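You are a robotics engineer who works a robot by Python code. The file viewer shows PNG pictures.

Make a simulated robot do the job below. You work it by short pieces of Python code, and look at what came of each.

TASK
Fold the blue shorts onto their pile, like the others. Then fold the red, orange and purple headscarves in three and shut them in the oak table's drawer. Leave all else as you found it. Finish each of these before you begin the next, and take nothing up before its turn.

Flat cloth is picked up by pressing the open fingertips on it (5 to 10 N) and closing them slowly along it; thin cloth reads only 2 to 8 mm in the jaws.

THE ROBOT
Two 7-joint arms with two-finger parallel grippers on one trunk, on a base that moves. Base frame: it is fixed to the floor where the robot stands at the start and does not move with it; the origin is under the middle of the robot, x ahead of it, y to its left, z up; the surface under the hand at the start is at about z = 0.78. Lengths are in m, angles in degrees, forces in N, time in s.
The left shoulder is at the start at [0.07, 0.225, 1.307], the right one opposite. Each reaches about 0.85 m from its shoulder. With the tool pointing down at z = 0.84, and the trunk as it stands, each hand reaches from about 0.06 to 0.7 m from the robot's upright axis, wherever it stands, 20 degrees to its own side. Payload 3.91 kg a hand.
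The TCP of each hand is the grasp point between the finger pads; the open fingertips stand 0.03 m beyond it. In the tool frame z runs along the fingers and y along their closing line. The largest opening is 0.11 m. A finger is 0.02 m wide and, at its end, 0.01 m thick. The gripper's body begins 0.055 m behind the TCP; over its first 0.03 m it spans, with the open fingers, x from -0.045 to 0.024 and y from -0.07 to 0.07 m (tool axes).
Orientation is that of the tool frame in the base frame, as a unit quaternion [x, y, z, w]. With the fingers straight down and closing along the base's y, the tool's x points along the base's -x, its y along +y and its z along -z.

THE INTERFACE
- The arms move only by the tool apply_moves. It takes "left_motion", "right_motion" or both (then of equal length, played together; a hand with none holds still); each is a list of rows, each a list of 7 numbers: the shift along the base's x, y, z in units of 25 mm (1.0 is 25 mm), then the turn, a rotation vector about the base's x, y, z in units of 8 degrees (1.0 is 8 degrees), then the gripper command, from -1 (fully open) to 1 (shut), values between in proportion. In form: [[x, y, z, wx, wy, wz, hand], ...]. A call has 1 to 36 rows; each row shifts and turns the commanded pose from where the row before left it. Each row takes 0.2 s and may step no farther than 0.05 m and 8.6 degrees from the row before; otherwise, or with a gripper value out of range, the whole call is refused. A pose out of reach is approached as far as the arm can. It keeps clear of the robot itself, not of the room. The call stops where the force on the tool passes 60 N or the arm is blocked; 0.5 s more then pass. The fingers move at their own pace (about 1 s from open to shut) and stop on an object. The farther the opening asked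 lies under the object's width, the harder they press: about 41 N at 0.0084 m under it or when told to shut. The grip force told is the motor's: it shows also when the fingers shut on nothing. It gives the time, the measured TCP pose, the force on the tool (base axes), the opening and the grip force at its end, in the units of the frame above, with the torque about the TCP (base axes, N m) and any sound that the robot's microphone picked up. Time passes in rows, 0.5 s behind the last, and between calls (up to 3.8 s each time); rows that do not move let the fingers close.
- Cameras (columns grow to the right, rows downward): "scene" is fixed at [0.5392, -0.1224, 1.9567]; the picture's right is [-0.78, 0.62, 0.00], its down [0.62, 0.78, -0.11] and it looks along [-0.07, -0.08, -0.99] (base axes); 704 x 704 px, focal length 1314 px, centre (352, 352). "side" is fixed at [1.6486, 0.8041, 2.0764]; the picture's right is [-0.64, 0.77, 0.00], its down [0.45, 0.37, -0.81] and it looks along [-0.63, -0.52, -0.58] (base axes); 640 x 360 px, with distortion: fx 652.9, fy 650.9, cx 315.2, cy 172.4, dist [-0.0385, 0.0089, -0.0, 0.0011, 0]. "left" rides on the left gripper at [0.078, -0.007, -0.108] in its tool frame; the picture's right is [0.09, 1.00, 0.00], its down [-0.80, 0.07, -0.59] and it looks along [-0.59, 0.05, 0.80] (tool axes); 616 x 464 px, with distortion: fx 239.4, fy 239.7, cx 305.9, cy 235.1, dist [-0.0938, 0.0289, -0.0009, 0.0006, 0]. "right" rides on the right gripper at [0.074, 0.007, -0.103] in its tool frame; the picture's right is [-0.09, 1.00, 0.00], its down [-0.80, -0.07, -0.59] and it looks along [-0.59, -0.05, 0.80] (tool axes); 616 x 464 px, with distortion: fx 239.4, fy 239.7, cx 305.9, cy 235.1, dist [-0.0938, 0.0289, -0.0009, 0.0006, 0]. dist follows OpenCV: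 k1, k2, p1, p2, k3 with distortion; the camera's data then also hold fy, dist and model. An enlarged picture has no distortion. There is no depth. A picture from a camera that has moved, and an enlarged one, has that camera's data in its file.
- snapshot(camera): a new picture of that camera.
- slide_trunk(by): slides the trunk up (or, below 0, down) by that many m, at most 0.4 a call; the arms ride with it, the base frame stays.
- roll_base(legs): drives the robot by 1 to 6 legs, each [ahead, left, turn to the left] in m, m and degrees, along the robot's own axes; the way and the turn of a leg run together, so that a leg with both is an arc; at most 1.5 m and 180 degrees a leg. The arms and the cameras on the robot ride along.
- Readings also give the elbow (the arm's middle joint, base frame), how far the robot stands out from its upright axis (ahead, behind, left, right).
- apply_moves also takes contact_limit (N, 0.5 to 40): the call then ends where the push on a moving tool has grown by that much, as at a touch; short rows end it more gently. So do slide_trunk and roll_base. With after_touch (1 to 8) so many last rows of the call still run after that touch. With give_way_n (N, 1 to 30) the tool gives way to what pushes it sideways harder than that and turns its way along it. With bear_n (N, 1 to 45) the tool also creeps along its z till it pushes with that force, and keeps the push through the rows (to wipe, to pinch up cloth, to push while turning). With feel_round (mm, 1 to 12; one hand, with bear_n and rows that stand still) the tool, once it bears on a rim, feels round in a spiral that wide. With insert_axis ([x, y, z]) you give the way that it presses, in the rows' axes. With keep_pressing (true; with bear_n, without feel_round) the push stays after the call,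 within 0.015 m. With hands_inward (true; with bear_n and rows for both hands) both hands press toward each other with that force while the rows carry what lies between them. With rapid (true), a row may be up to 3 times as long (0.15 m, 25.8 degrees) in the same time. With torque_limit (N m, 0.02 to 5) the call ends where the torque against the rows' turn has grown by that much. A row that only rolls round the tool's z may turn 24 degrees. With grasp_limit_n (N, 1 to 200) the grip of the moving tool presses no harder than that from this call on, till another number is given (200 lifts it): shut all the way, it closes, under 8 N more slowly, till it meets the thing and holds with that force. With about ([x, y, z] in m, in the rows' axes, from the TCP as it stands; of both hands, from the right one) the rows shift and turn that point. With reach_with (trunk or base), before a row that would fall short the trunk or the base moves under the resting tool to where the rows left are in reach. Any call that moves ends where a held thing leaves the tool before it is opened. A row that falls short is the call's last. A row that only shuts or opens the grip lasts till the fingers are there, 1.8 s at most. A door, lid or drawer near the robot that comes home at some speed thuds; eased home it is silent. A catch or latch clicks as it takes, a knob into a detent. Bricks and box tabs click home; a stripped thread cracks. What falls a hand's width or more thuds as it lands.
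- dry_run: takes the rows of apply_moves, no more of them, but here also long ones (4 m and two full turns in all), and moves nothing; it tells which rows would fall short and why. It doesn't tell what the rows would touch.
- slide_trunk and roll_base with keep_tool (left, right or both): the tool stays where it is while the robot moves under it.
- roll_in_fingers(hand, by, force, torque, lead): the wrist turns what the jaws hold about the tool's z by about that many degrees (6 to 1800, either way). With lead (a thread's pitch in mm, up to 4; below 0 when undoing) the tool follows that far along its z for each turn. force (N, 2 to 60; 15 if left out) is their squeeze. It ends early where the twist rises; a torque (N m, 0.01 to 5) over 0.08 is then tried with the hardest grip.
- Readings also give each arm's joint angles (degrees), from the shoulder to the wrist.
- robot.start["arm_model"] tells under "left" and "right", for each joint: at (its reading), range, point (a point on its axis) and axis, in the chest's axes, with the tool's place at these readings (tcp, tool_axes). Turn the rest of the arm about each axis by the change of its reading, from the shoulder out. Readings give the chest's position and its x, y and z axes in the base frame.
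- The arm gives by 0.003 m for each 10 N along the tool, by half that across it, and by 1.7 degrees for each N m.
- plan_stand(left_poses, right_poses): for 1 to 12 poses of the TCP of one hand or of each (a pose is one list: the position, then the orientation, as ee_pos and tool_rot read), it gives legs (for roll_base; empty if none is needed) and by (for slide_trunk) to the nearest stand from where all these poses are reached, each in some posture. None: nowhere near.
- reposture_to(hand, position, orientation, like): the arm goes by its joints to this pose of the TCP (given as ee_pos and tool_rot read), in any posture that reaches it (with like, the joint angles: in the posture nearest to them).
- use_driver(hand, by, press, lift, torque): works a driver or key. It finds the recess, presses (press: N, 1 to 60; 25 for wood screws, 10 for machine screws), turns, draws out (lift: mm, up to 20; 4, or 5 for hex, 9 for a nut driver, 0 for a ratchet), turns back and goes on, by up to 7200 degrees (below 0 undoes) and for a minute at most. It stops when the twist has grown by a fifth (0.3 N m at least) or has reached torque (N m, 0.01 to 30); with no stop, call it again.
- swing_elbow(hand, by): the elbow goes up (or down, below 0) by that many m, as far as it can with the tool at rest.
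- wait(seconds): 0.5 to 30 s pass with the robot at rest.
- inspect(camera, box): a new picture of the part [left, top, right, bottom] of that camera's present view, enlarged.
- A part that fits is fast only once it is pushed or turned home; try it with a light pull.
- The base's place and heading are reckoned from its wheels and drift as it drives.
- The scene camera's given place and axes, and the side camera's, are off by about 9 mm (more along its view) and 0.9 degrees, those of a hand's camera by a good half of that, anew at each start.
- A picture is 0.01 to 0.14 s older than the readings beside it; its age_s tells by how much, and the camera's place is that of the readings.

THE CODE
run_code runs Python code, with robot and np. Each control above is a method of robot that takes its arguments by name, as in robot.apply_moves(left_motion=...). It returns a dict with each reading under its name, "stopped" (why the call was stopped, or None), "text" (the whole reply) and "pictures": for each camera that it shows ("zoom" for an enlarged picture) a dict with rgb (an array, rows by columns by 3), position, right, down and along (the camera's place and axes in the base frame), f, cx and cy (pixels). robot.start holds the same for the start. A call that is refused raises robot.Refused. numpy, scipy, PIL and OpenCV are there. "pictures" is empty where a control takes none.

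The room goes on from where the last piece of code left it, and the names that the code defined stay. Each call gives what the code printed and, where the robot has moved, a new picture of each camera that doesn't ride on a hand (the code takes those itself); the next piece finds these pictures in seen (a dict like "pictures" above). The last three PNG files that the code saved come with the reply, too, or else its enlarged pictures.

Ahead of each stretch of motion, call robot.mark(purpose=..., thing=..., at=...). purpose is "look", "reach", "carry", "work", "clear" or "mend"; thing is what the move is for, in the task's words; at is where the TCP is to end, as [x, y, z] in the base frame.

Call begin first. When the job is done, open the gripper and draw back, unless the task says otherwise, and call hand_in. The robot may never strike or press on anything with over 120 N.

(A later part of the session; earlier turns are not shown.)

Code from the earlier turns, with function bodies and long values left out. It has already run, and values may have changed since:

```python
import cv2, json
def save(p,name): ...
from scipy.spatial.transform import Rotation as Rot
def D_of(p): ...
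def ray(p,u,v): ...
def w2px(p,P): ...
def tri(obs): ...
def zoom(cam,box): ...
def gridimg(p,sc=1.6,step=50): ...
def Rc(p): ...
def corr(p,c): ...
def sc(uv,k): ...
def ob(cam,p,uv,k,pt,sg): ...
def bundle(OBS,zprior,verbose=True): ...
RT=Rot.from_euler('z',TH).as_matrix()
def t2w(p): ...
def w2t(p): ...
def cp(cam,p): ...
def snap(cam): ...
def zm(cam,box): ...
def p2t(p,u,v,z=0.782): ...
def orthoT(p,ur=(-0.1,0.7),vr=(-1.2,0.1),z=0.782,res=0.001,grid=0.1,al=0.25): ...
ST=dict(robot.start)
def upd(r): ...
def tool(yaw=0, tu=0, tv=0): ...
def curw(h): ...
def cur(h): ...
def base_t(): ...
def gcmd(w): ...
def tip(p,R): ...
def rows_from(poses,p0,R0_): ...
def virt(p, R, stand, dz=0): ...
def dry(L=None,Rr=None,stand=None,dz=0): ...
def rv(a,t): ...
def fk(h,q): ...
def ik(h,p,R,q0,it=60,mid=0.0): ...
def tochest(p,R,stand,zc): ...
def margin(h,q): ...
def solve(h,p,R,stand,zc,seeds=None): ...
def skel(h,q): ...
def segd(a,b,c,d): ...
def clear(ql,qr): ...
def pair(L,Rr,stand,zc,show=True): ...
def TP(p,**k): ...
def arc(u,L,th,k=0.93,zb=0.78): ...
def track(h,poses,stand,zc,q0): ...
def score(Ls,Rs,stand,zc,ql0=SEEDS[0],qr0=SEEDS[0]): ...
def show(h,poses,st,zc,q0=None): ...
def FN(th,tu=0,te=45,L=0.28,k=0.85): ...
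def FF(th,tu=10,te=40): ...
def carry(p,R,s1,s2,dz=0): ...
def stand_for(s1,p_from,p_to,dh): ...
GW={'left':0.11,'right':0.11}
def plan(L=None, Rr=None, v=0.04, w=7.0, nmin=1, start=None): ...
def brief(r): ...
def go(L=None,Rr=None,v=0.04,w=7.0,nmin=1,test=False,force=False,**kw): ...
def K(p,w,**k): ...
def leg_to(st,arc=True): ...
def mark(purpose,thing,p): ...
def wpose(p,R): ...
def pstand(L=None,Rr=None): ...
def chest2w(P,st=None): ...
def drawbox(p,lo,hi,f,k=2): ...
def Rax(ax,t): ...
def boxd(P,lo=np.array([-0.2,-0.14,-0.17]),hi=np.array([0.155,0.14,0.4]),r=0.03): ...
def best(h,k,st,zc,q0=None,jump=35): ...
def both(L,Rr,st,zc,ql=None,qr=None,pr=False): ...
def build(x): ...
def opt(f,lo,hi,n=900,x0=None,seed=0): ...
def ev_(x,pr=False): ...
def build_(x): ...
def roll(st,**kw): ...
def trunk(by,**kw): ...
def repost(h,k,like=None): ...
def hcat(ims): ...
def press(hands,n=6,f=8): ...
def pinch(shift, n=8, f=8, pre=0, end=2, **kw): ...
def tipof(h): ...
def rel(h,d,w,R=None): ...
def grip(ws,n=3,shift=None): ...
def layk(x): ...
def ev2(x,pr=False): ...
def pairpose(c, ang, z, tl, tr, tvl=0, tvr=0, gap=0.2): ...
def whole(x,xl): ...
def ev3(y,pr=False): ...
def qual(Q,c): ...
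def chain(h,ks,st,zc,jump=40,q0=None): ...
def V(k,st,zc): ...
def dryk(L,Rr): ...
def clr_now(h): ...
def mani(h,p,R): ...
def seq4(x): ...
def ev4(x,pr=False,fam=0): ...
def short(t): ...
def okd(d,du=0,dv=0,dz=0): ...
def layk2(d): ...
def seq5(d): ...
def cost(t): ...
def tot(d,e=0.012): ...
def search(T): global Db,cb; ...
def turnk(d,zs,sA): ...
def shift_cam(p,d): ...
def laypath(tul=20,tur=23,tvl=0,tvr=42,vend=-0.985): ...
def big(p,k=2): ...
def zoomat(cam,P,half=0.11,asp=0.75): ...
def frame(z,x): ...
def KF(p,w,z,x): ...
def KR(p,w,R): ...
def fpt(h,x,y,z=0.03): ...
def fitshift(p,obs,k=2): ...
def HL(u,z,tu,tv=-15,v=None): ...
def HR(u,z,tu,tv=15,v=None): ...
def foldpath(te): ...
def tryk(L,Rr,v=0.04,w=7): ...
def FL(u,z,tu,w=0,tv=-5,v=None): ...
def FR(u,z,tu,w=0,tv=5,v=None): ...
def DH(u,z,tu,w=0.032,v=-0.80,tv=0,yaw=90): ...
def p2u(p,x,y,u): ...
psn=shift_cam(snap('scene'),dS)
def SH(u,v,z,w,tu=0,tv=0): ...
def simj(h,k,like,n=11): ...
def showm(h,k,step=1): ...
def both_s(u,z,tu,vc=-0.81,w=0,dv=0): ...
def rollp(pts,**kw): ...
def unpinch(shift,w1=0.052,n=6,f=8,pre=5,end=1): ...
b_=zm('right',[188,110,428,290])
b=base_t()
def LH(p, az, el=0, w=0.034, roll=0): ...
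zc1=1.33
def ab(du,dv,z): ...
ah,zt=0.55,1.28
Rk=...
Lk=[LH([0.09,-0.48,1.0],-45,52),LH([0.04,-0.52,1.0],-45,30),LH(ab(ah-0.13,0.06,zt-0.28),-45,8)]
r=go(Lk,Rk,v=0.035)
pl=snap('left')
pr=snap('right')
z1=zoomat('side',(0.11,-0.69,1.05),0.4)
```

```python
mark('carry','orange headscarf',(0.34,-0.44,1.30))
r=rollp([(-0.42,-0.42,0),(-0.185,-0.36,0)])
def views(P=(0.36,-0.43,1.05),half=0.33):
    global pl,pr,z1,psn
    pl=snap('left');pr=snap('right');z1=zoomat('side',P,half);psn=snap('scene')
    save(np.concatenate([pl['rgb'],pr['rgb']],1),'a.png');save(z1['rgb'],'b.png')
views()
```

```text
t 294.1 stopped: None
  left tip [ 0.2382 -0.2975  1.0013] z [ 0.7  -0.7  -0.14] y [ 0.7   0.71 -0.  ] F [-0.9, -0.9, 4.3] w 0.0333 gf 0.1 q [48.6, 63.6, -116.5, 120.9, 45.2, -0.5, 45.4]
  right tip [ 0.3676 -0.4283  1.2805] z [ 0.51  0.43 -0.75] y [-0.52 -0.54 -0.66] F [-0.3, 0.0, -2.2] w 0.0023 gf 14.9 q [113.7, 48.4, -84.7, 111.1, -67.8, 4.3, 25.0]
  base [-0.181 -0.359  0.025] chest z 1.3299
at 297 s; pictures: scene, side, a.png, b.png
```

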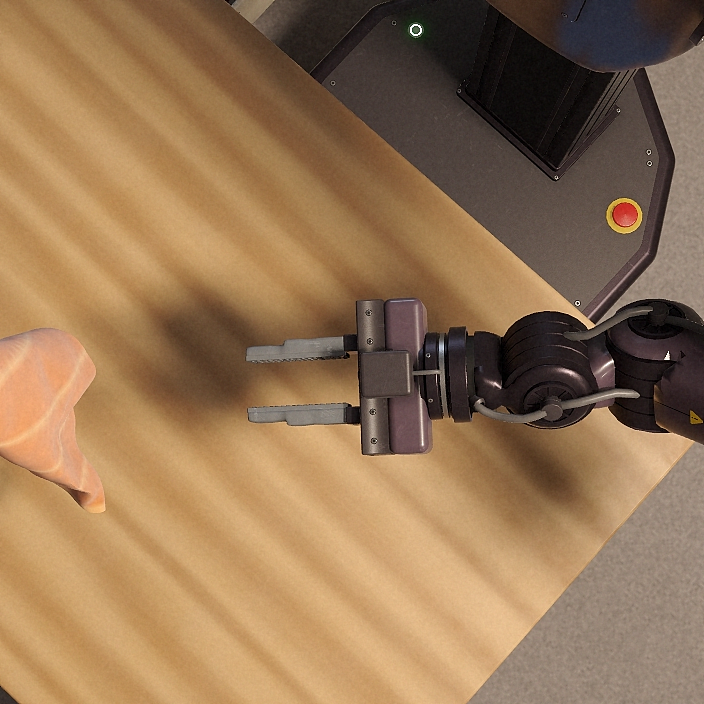

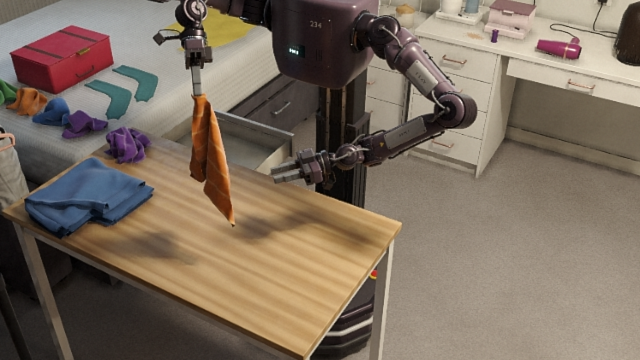

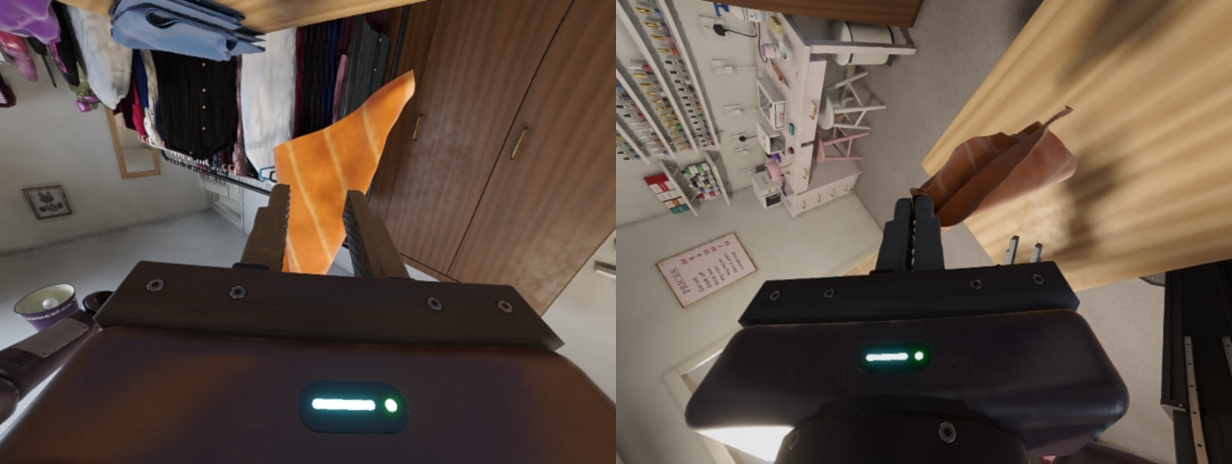

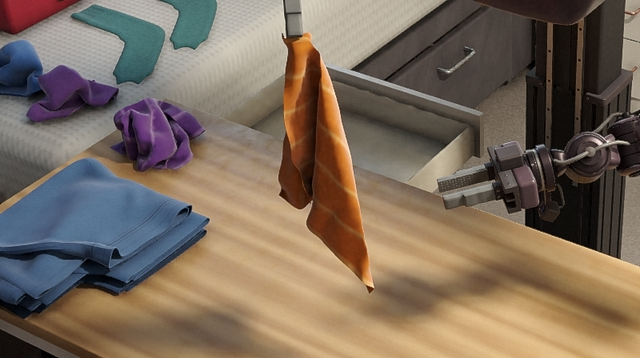

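```python
z1=zm('side',[165,85,255,235]);save(z1['rgb'],'a.png')
a=zm('left',[230,50,450,280]);b_=zm('right',[280,90,480,240])
save(a['rgb'],'b.png');save(b_['rgb'],'c.png')
```

```text
at 298 s; pictures: a.png, b.png, c.png
```

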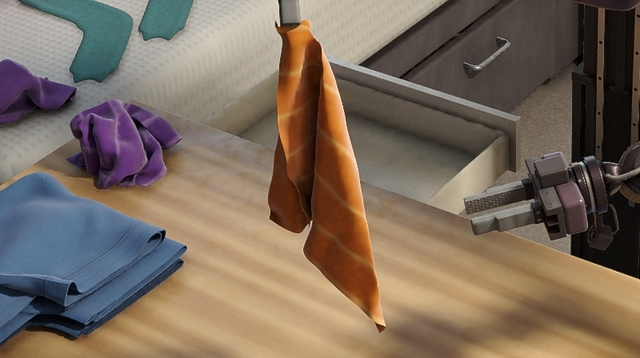

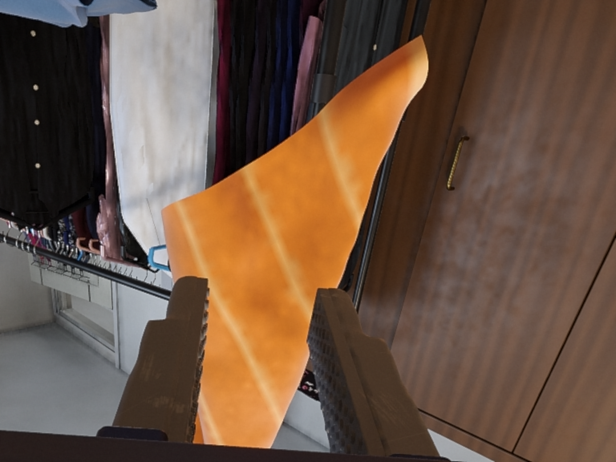

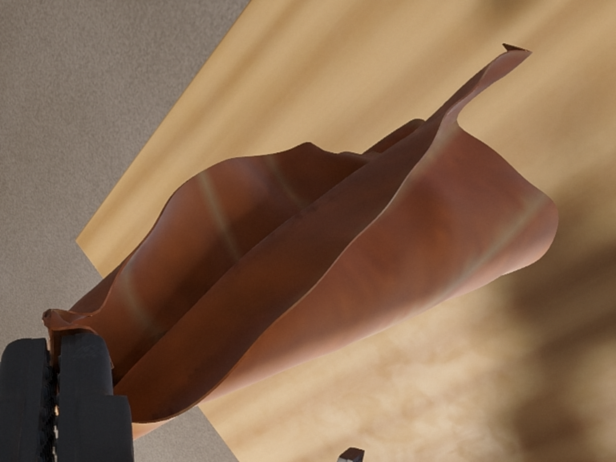

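```python
q=shift_cam(z1,[-0.004,0.0045,0])
for nm,o in (('P1',[(q,304,252),(b_,457,118)]),('P2',[(q,270,220),(b_,308,143)]),('bottom',[(q,381,331),(b_,503,44),(a,421,36)]),('fold',[(a,162,209),(b_,556,205)])):
    X,e=tri(o);print(nm,w2t(X).round(4),e)
print('side cam',w2t(np.array(z1['position'])).round(3),'right cam',w2t(np.array(b_['position'])).round(3))
# epipolar line of the side picture's P1 in the right picture
im=b_['rgb'].copy()
for (x,y),col in (((304,252),(0,255,0)),((270,220),(0,255,255)),((312,220),(255,0,255)),((345,295),(255,255,255))):
    d=ray(q,x,y)
    for s in np.arange(1.5,2.1,0.004):
        uv=w2px(b_,np.array(q['position'])+s*d)
        if 0<=uv[0]<616 and 0<=uv[1]<462: cv2.circle(im,(int(uv[0]),int(uv[1])),1,col,-1)
save(im,'a.png')
```

```text
P1 [ 0.3827 -0.436   0.989 ] [array([ 2.8, -0.8]), array([ 1.5, -7.6])]
P2 [ 0.4219 -0.4226  1.071 ] [array([17.9, -5.8]), array([  4.9, -51.6])]
bottom [ 0.3944 -0.3801  0.8893] [array([-34.6,   7.3]), array([-83.3,  93.5]), array([-58.3, -23.1])]
fold [ 0.3171 -0.4494  0.9993] [array([4.5, 0.9]), array([6.9, 1.2])]
side cam [1.485 0.535 2.075] right cam [ 0.346 -0.557  1.387]
at 298 s; pictures: a.png
```

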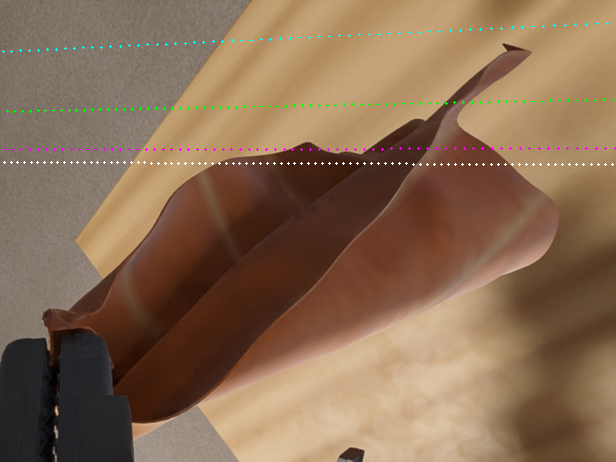

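```python
zt_=zm('side',[150,85,257,145]);zm_=zm('side',[155,125,262,185]);zb_=zm('side',[160,172,267,232])
save(np.concatenate([zt_['rgb'],zm_['rgb'],zb_['rgb']],0),'a.png')
a=zm('left',[230,50,450,280]);b_=zm('right',[280,90,480,240])
save(np.concatenate([a['rgb'],b_['rgb']],1),'b.png')
z0=zm('scene',[0,300,240,540]);save(z0['rgb'],'c.png')
```

```text
at 298 s; pictures: a.png, b.png, c.png
```

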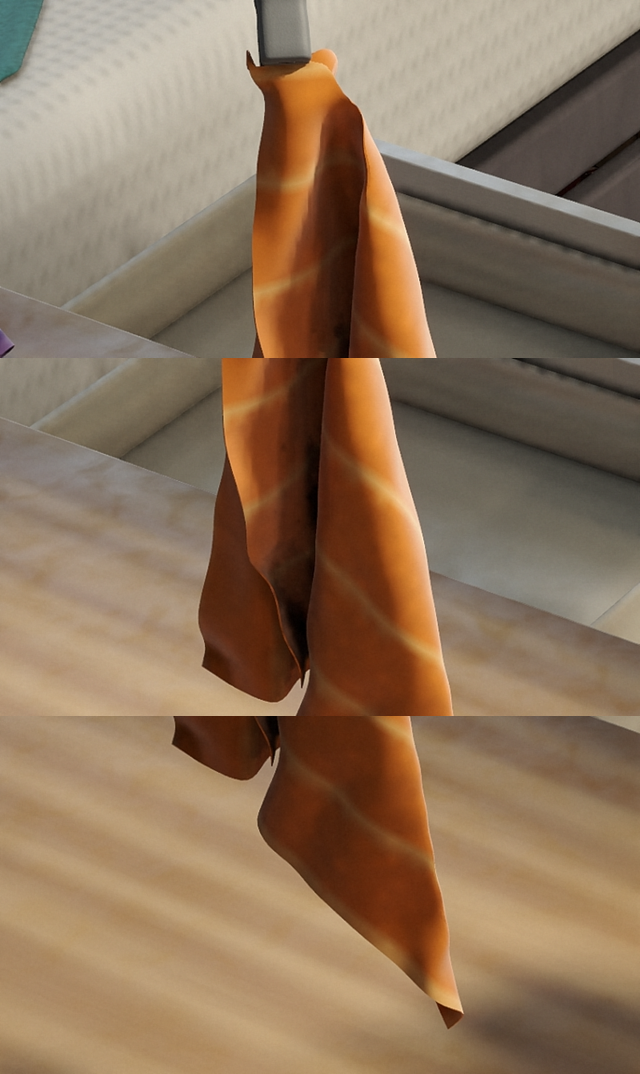

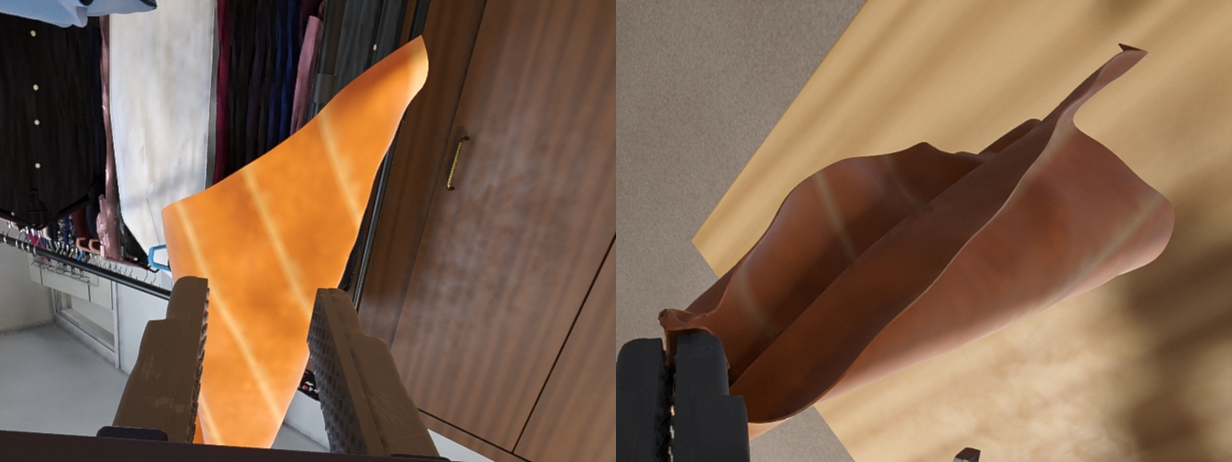

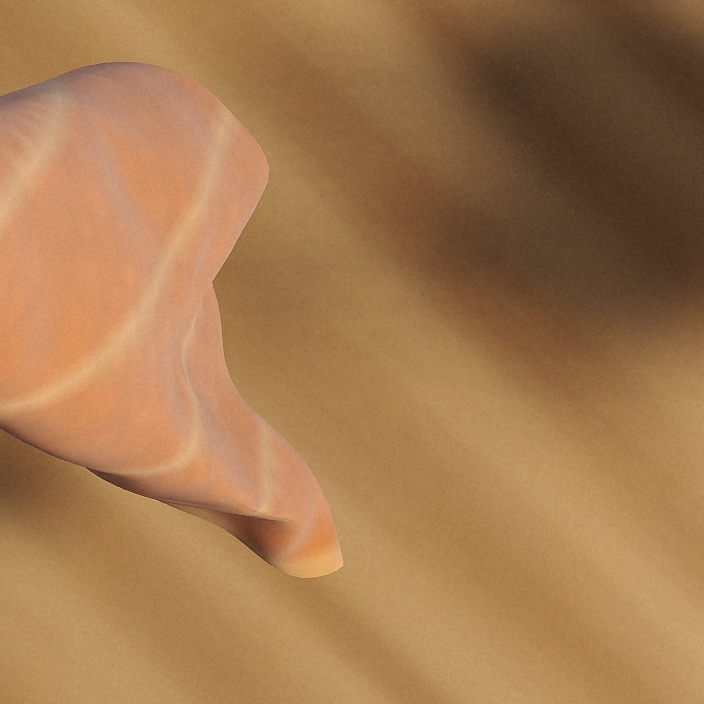

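```python
qm=shift_cam(zm_,[-0.004,0.0045,0]);qb=shift_cam(zb_,[-0.004,0.0045,0]);qs=shift_cam(z0,[-0.004,0.0045,0])
for nm,o in (('P1',[(qm,203,666-358),(b_,503,44)]),('P1 bend',[(qm,200,620-358),(b_,530,52)]),('P2',[(qm,303,686-358),(b_,308,143)]),('bottom',[(qb,463,1015-716),(a,423,38),(qs,343,566)]),('fold',[(a,162,209),(b_,556,205),(qs,268,165)])):
    X,e=tri(o);print(nm,w2t(X).round(4),e)
```

```text
P1 [ 0.3907 -0.4757  1.0265] [array([ 6.4, -1.3]), array([ 1.8, -8.2])]
P1 bend [ 0.3796 -0.4844  1.0426] [array([ 6.1, -1.3]), array([ 2. , -8.4])]
P2 [ 0.4111 -0.4012  1.055 ] [array([ 2.6, -0.7]), array([ 0.3, -2.7])]
bottom [ 0.3756 -0.3351  0.9075] [array([0.9, 6.6]), array([-6.7,  6.6]), array([4.6, 0.2])]
fold [ 0.3076 -0.4282  0.9861] [array([ 14.2, -15.6]), array([-19.2,  37.8]), array([-62.7, -38.8])]
at 298 s; pictures: none, as the robot has not moved
```

```python
def rollk(h,deg,n=2,dp=(0,0,0)):
    t=tipof(h);R=cur(h)[1]
    return [KR(t+np.array(dp)*(i+1)/n,GW[h],Rot.from_rotvec(-np.radians(deg*(i+1)/n)*R[:,2]).as_matrix()@R) for i in range(n)]
mark('reach','orange headscarf',(0.30,-0.25,1.04))
Rk=rollk('right',150)
Lk=[LH([0.27,-0.28,1.02],-52,6),LH([0.31,-0.272,1.035],-60,4)]
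r=go(Lk,Rk,w=8.2)
def views2(P):
    global pl,pr,z1,a,b_,z0
    z1=zoomat('side',P,0.17);a=zm('left',[200,70,420,290]);b_=zm('right',[150,60,450,285]);z0=zm('scene',[0,280,300,580])
    save(z1['rgb'],'a.png');save(np.concatenate([a['rgb'],b_['rgb']],1),'b.png');save(z0['rgb'],'c.png')
views2((0.37,-0.40,1.06))
```

```text
t 302.4 stopped: None
  left tip [ 0.3102 -0.272   1.0353] z [ 0.5  -0.86 -0.07] y [0.86 0.5  0.  ] F [-2.4, -3.3, 3.8] w 0.0333 gf 0.2 q [60.4, 66.1, -109.8, 107.7, 28.2, 21.7, 61.8]
  right tip [ 0.3675 -0.4289  1.2803] z [ 0.51  0.43 -0.75] y [0.79 0.11 0.6 ] F [0.4, 1.3, -2.4] w 0.0023 gf 15.1 q [125.9, 48.3, -99.8, 112.4, -58.9, 8.6, -121.9]
  base [-0.181 -0.359  0.025] chest z 1.3303
   left joints allow a turn about the tool's z of : [240.0, -110.0]
   right joints allow a turn about the tool's z of : [300.0, -50.0]
at 305 s; pictures: scene, side, a.png, b.png, c.png
```

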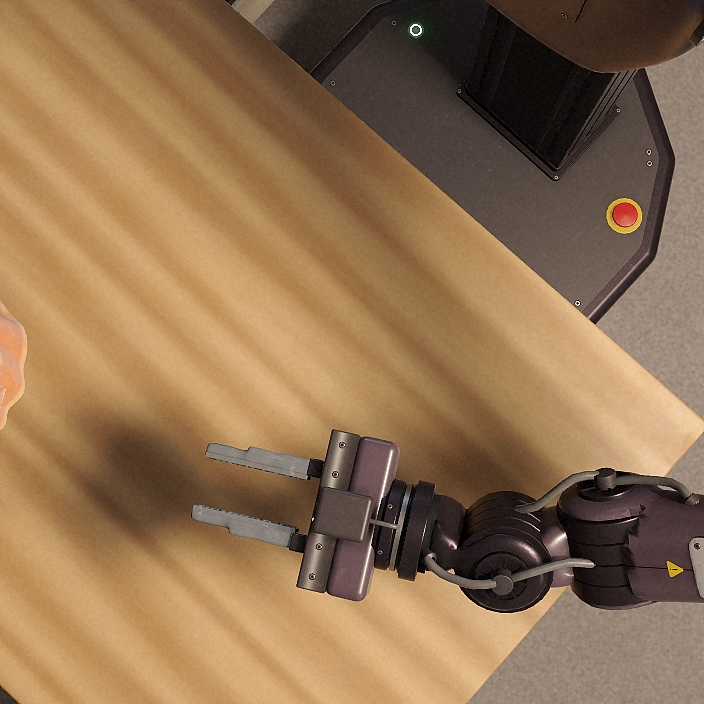

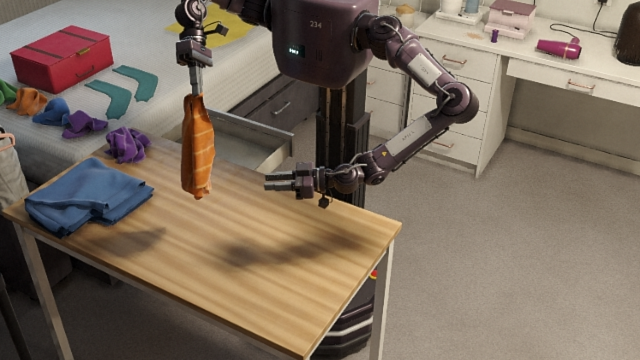

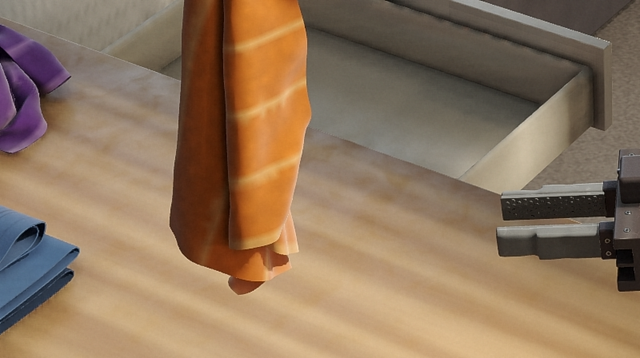

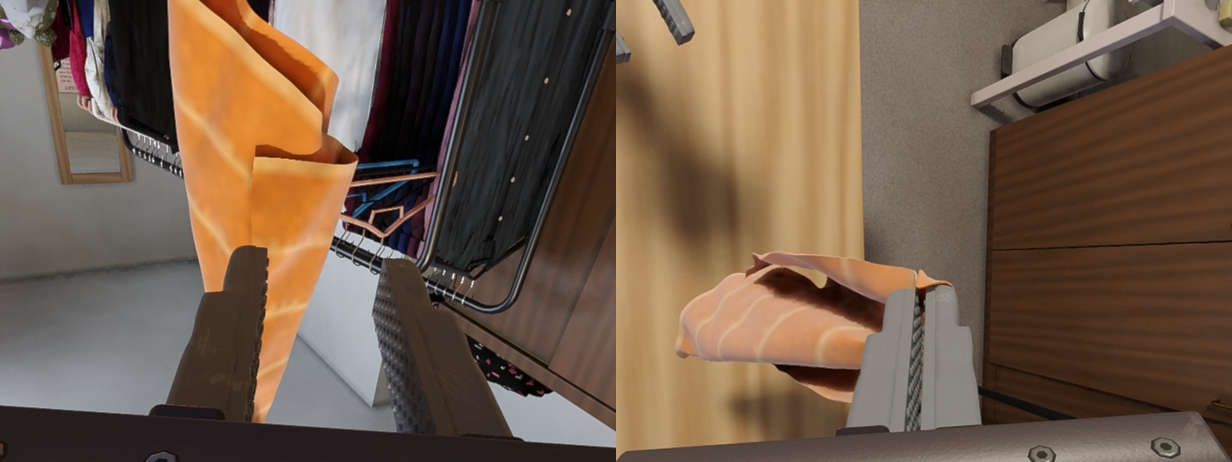

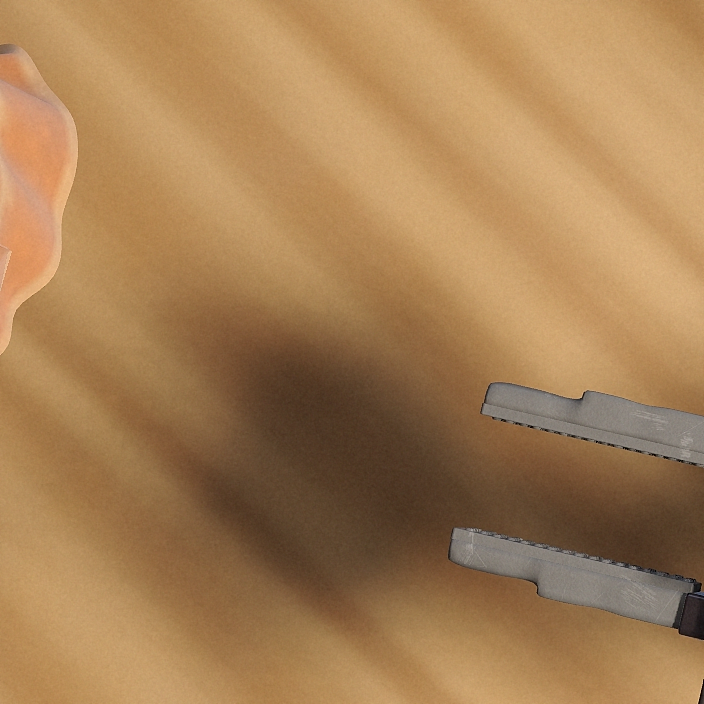

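```python
zb_=zm('side',[145,148,252,208]);zt_=zm('side',[145,88,252,148])
save(np.concatenate([zt_['rgb'],zb_['rgb']],0),'a.png')
a=zm('left',[220,10,400,190]);b_=zm('right',[160,140,320,270])
save(a['rgb'],'b.png');save(b_['rgb'],'c.png')
```

```text
at 306 s; pictures: a.png, b.png, c.png
```

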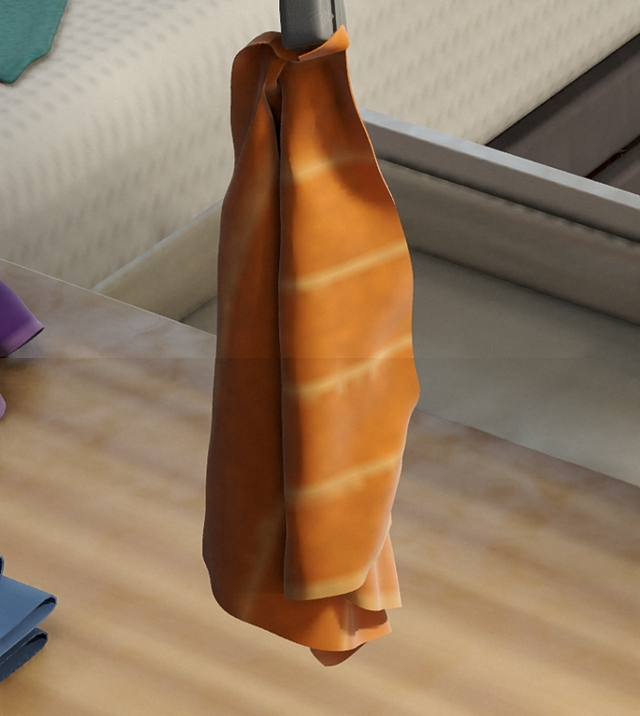

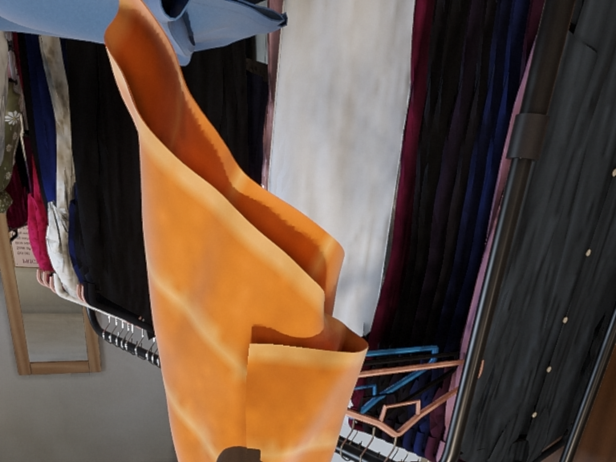

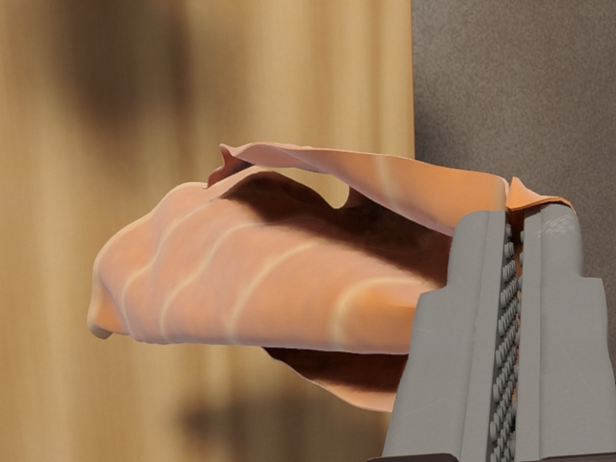

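```python
qb=shift_cam(zb_,[-0.004,0.0045,0]);qt=shift_cam(zt_,[-0.004,0.0045,0])
for nm,o in (('P2',[(qb,401,606-358),(a,249,345)]),('P2 r',[(qb,401,606-358),(b_,207,187)]),('P2 lr',[(a,249,345),(b_,207,187)]),('fold1',[(qb,286,597-358),(a,367,345)]),('mid',[(qb,355,590-358),(a,312,349)]),('fold2',[(qb,390,630-358),(a,324,292)]),('fold3',[(qb,215,600-358),(a,344,252)]),('bottom',[(qb,328,666-358),(b_,100,337)])):
    X,e=tri(o);print(nm,w2t(X).round(4),e)
def epi(p_from,pts,p_to,rng):
    im=p_to['rgb'].copy();H,W=im.shape[:2]
    cols=[(0,255,0),(0,255,255),(255,0,255),(255,255,255),(0,0,255)]
    for (x,y),col in zip(pts,cols):
        d=ray(p_from,x,y)
        for s in rng:
            uv=w2px(p_to,np.array(p_from['position'])+s*d)
            if 0<=uv[0]<W and 0<=uv[1]<H: cv2.circle(im,(int(uv[0]),int(uv[1])),1,col,-1)
    return im
save(epi(qb,[(401,248),(286,239),(390,272),(420,35),(328,308)],a,np.arange(1.5,2.1,0.003)),'a.png')
save(epi(qb,[(401,248),(286,239),(390,272),(420,35),(328,308)],b_,np.arange(1.5,2.1,0.003)),'b.png')
```

```text
P2 [ 0.3696 -0.412   1.0151] [array([  8.6, -40.5]), array([ 26.8, -32.2])]
P2 r [ 0.3723 -0.4193  0.9908] [array([-3.1, -0.2]), array([-2. , -2.6])]
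P2 lr [ 0.3624 -0.4205  1.0315] [array([3.3, 1. ]), array([-3.4,  1.7])]
fold1 [ 0.4372 -0.4275  1.0344] [array([0.1, 0.6]), array([-0.3,  0.3])]
mid [ 0.4    -0.4172  1.0276] [array([  2.4, -15.9]), array([  9.8, -11.4])]
fold2 [ 0.3942 -0.4055  1.0017] [array([ 0.7, -9.3]), array([ 6.4, -7.6])]
fold3 [ 0.4373 -0.4726  1.0014] [array([ 0. , 25.6]), array([-13.9,  17. ])]
bottom [ 0.3308 -0.5069  0.8936] [array([-4.3, -0.5]), array([-2.6, -3. ])]
at 306 s; pictures: a.png, b.png
```

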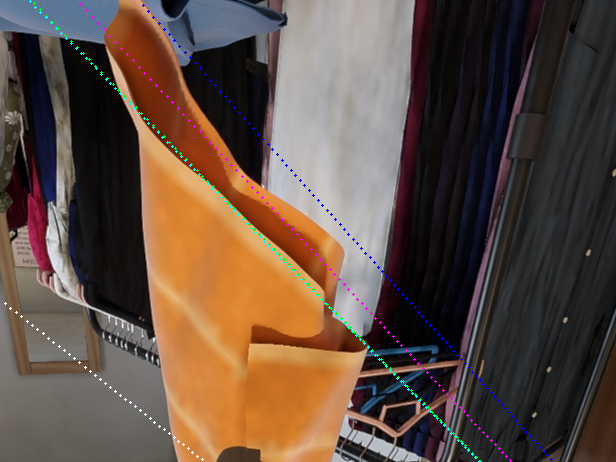

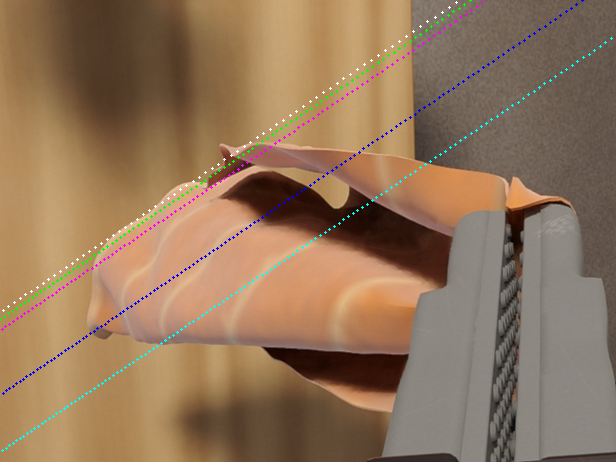

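```python
mark('reach','orange headscarf',(0.32,-0.31,1.04))
r=go([LH([0.312,-0.30,1.04],-55,4)],rollk('right',-55,n=1),w=7)
def views3(P):
    global pl,pr,zt_,zb_,a,b_,qb,qt
    ps_=snap('side');uv=w2px(ps_,t2w(P));x,y=uv
    zt_=zm('side',[x-53,y-95,x+54,y-35]);zb_=zm('side',[x-53,y-35,x+54,y+25])
    qb=shift_cam(zb_,[-0.004,0.0045,0]);qt=shift_cam(zt_,[-0.004,0.0045,0])
    save(np.concatenate([zt_['rgb'],zb_['rgb']],0),'a.png')
    a=zoomat('left',P,0.1);b_=zoomat('right',P,0.12)
    save(a['rgb'],'b.png');save(b_['rgb'],'c.png')
views3((0.37,-0.42,1.03))
```

```text
t 308.7 stopped: None
  left tip [ 0.3121 -0.3     1.0398] z [ 0.57 -0.82 -0.07] y [ 0.82  0.57 -0.  ] F [-0.7, -1.5, 3.3] w 0.0333 gf 0.0 q [59.7, 62.8, -110.4, 111.0, 31.2, 12.1, 60.1]
  right tip [ 0.3673 -0.4288  1.2804] z [ 0.51  0.42 -0.75] y [ 0.73 -0.67  0.11] F [0.4, 0.0, -1.8] w 0.0023 gf 15.2 q [121.3, 48.5, -93.9, 111.9, -62.7, 7.0, -67.9]
  base [-0.181 -0.359  0.025] chest z 1.33
   left joints allow a turn about the tool's z of : [240.0, -120.0]
   right joints allow a turn about the tool's z of : [240.0, -110.0]
at 311 s; pictures: scene, side, a.png, b.png, c.png
```

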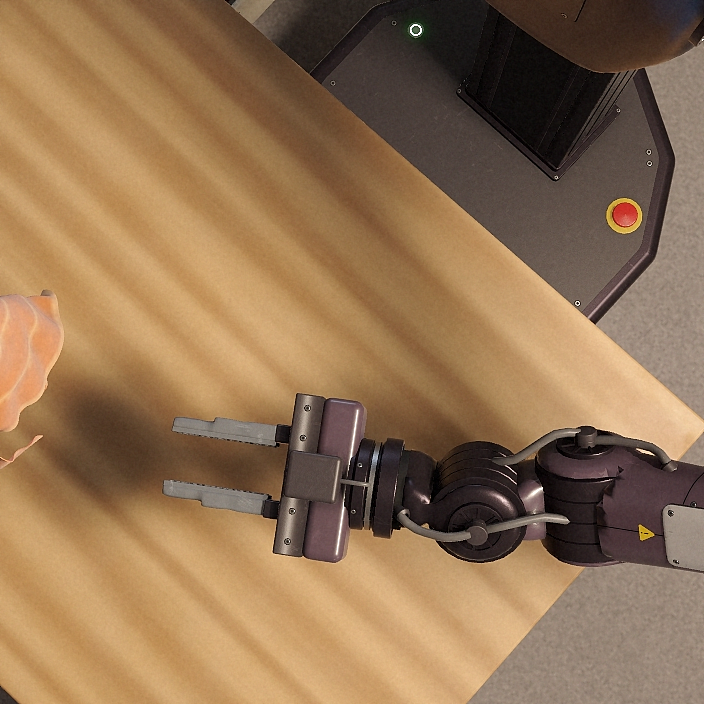

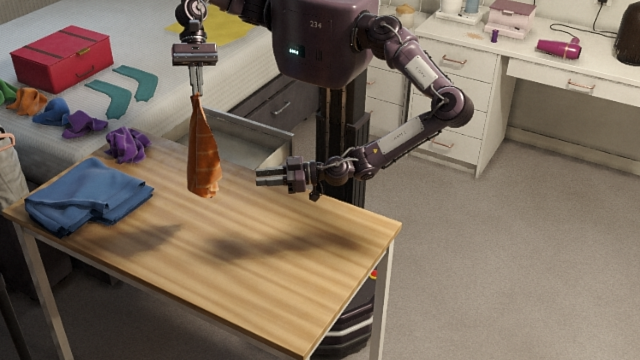

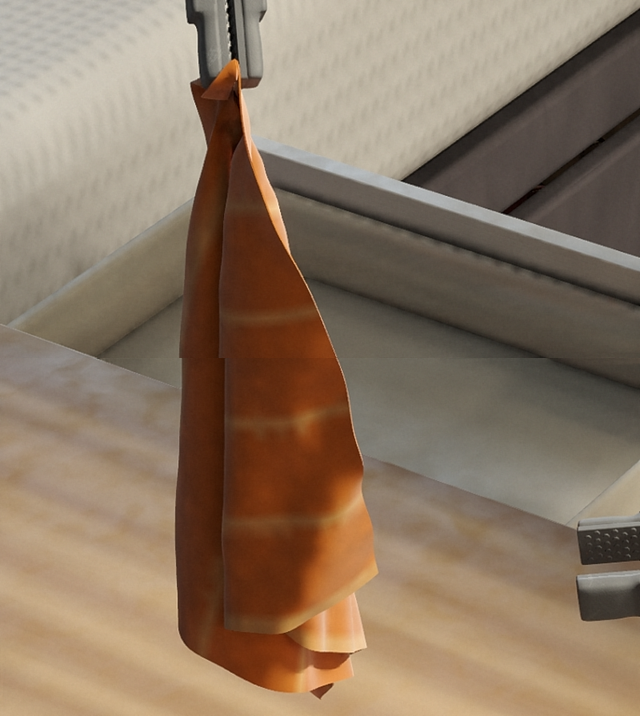

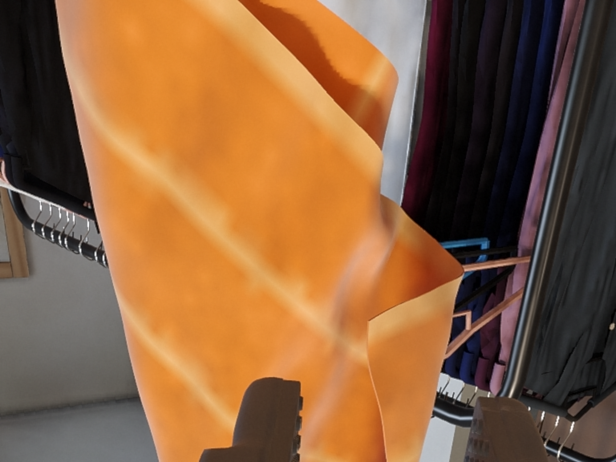

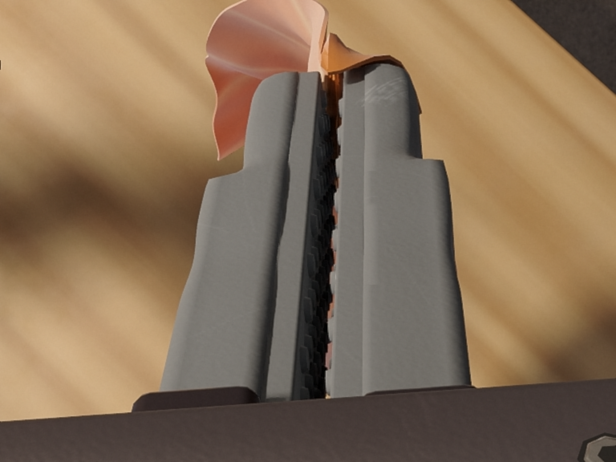

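```python
z0=zm('scene',[0,390,100,490]);qs=shift_cam(z0,[-0.004,0.0045,0]);save(z0['rgb'],'a.png')
for nm,o in (('P2 s-l',[(qb,378,573-358),(a,368,321)]),('P2 r-l',[(b_,219,159),(a,368,321)]),('P2 s-r',[(qb,378,573-358),(b_,219,159)]),('bend',[(qb,285,633-358),(a,463,272)])):
    X,e=tri(o);print(nm,w2t(X).round(4),e)
def onvert(p,x,y,P,az):
    # ray met with the vertical plane through P along azimuth az
    o=w2t(np.array(p['position']));d=RT.T@ray(p,x,y);n=np.array([-np.sin(np.radians(az)),np.cos(np.radians(az)),0])
    return o+d*((np.array(P)-o)@n)/(d@n)
```

```text
P2 s-l [ 0.3685 -0.3803  1.044 ] [array([ 0.7, -3.4]), array([ 3.4, -4. ])]
P2 r-l [ 0.3645 -0.3757  1.0437] [array([-0. ,  1.4]), array([1.7, 0.5])]
P2 s-r [ 0.3672 -0.3777  1.043 ] [array([ 7.3, -1.4]), array([8.7, 0.2])]
bend [ 0.4197 -0.3947  1.0361] [array([ 0.1, -0.9]), array([ 0.9, -0.9])]
at 311 s; pictures: a.png
```

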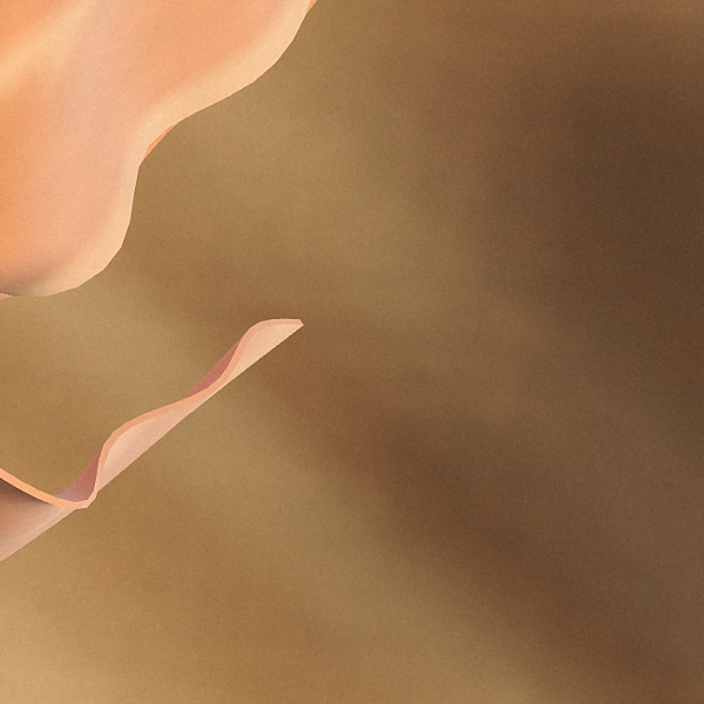

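```python
print('lobe edge',p2t(qs,125,240,1.0).round(4),p2t(qs,180,120,0.985).round(4),'tip',p2t(qs,303,323,1.0437).round(4),p2t(qs,0,560,1.038).round(4))
mark('reach','orange headscarf',(0.361,-0.368,1.055))
r=go([LH([0.340,-0.352,1.053],-36,3,w=0.028),LH([0.3865,-0.3838,1.053],-32,3,w=0.028)],None,v=0.02,w=6)
a=zm('left',[228,130,408,265]);save(a['rgb'],'a.png')
z0=zm('scene',[0,360,160,520]);save(z0['rgb'],'b.png')
z1=zoomat('side',(0.38,-0.38,1.05),0.09);save(z1['rgb'],'c.png')
```

```text
lobe edge [ 0.3763 -0.4126  1.    ] [ 0.3652 -0.4204  0.985 ] tip [ 0.3643 -0.3836  1.0437] [ 0.4027 -0.3912  1.038 ]
t 312.7 stopped: None
  left tip [ 0.3865 -0.3838  1.0528] z [ 0.85 -0.53 -0.06] y [0.53 0.85 0.  ] F [-2.1, -2.5, 4.8] w 0.0302 gf 0.2 q [52.4, 38.4, -101.7, 104.4, 44.0, -23.6, 50.9]
  right tip [ 0.3672 -0.4291  1.2804] z [ 0.51  0.42 -0.75] y [ 0.73 -0.67  0.11] F [0.3, -0.2, -1.2] w 0.0023 gf 15.3 q [121.3, 48.4, -93.9, 112.0, -62.6, 7.0, -68.0]
  base [-0.181 -0.359  0.025] chest z 1.3305
   left joints allow a turn about the tool's z of : [240.0, -170.0]
at 313 s; pictures: scene, side, a.png, b.png, c.png
```

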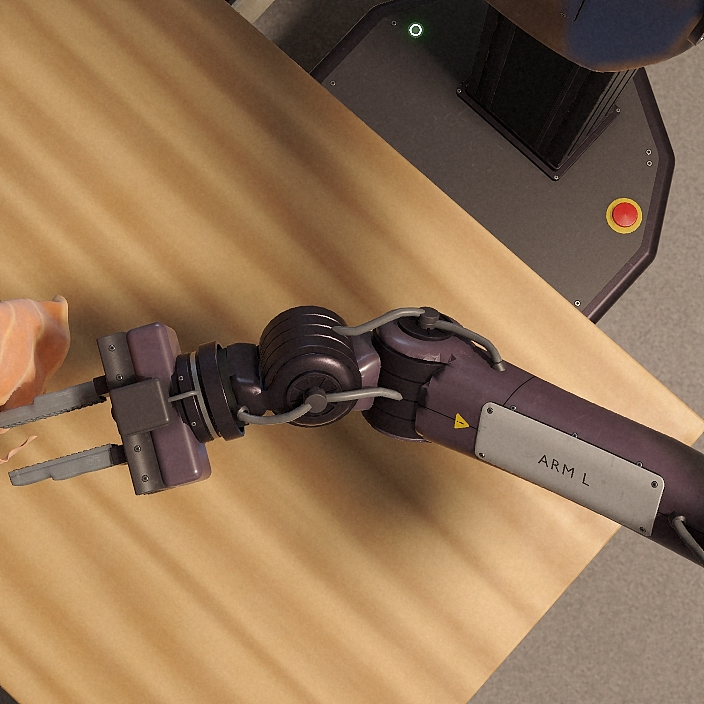

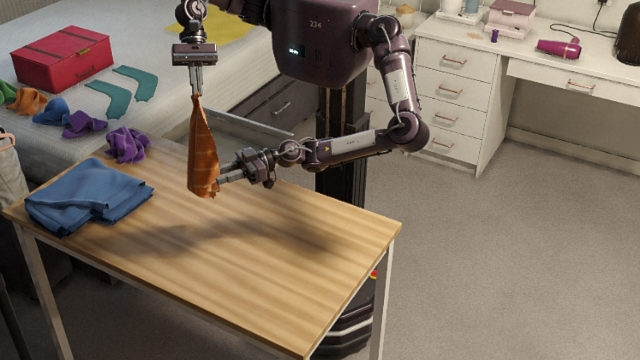

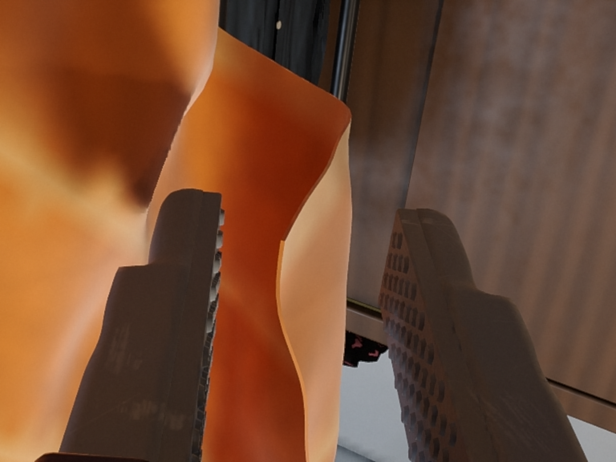

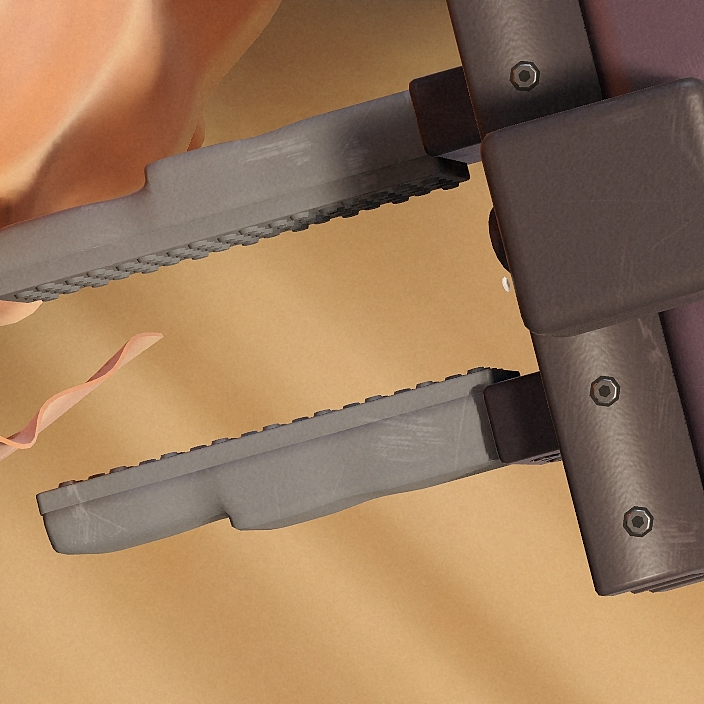

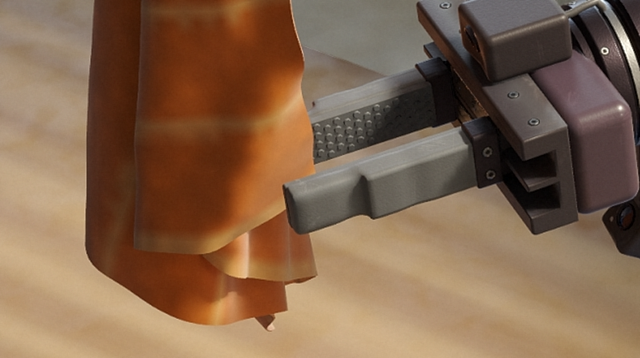

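```python
VL=-0.217;VR_=-0.455
def HLk(u,z,tu,tv=-15,w=0,v=None): return K([u,VL if v is None else v,z],w,yaw=-90,tu=tu,tv=tv)
def HRk(u,z,tu,tv=12,w=0,v=None): return K([u,VR_ if v is None else v,z],w,yaw=180,tu=tu,tv=tv)
def slerpk(k0,k1,a,p):
    R=Rot.from_rotvec(a*Rot.from_matrix(k1[1]@k0[1].T).as_rotvec()).as_matrix()@k0[1];return KR(p,k1[2],R)
Ls=HLk(0.455,1.20,40,-20);Rs=HRk(0.455,1.20,42,20)
Lsp=[slerpk(cur('left'),Ls,0.5,[0.425,-0.285,1.105]),Ls];Rsp=[slerpk(cur('right'),Rs,0.5,[0.41,-0.445,1.255]),Rs]
dr=[(0.44,1.055,38),(0.375,1.0,36),(0.295,0.94,30),(0.205,0.888,20)]
fb=[(0.245,0.876,10),(0.285,0.85,0),(0.308,0.815,-8),(0.314,0.79,-12)]
s=tuple(base_t())
Ld=[V(HLk(*k),s,1.23) for k in dr]+[V(HLk(*k,tv=-5),s,1.23) for k in fb]
Rd=[V(HRk(*k),s,1.23) for k in dr]+[V(HRk(k[0]+0.012,k[1],k[2]*0.3,tv=0),s,1.23) for k in fb]
print(tryk(Lsp,Rsp))
o=plan(Lsp,Rsp,0.045,8)
print(len(o['left']),max(np.linalg.norm((l[0]+0.03*l[1][:,2])-(r_[0]+0.03*r_[1][:,2])) for l,r_ in zip(o['left'],o['right'])))
print(dryk(o['left']+Ld,o['right']+Rd))
```

```text
every row is in reach
11 0.23800000000000002
every row is in reach
at 313 s; pictures: scene, side
```

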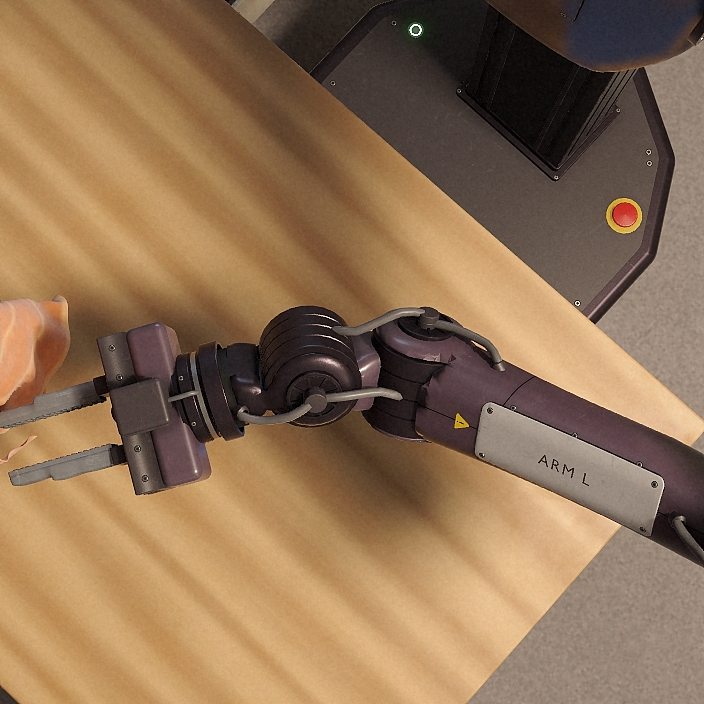

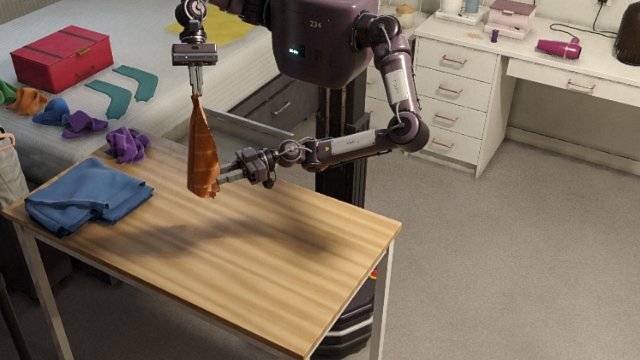

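```python
mark('work','orange headscarf',(0.437,-0.207,1.22))
grip({'left':0.0},n=1)
if ST['left_width']>0.0008:
    r=go(Lsp,Rsp,v=0.025,w=6)
z1=zoomat('side',(0.45,-0.34,1.05),0.32);save(z1['rgb'],'a.png')
pl=snap('left');pr=snap('right');save(np.concatenate([pl['rgb'],pr['rgb']],1),'b.png')
```

```text
t 314.4 stopped: None
  left tip [ 0.386  -0.3835  1.0523] z [ 0.85 -0.53 -0.06] y [0.53 0.85 0.  ] F [0.1, -2.5, 5.0] w 0.0018 gf 40.8 q [52.4, 38.5, -101.7, 104.5, 43.9, -23.6, 50.9]
  right tip [ 0.3673 -0.4291  1.2803] z [ 0.51  0.42 -0.75] y [ 0.73 -0.67  0.11] F [0.2, -0.1, -1.2] w 0.0023 gf 14.9 q [121.3, 48.4, -93.9, 111.9, -62.6, 7.0, -68.0]
  base [-0.181 -0.359  0.025] chest z 1.3305
   left_mean force : [-0.93, -2.53, 4.46]
   right_mean force : [0.23, -0.15, -1.14]
   left joints allow a turn about the tool's z of : [240.0, -170.0]
t 318.2 stopped: None
  left tip [ 0.4551 -0.2165  1.2009] z [ 0.63 -0.31 -0.71] y [0.77 0.12 0.63] F [1.3, -2.8, 1.6] w 0.0018 gf 41.5 q [107.0, 52.3, -95.7, 103.4, -54.5, -7.3, 51.5]
  right tip [ 0.4549 -0.4544  1.2003] z [ 0.66  0.31 -0.69] y [ 0.12 -0.94 -0.31] F [-0.8, 0.4, -1.4] w 0.0023 gf 15.1 q [107.5, 46.1, -97.2, 104.6, -53.3, -13.2, -32.4]
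  base [-0.181 -0.359  0.025] chest z 1.3298
   left joints allow a turn about the tool's z of : [240.0, -130.0]
   right joints allow a turn about the tool's z of : [220.0, -160.0]
at 321 s; pictures: scene, side, a.png, b.png
```

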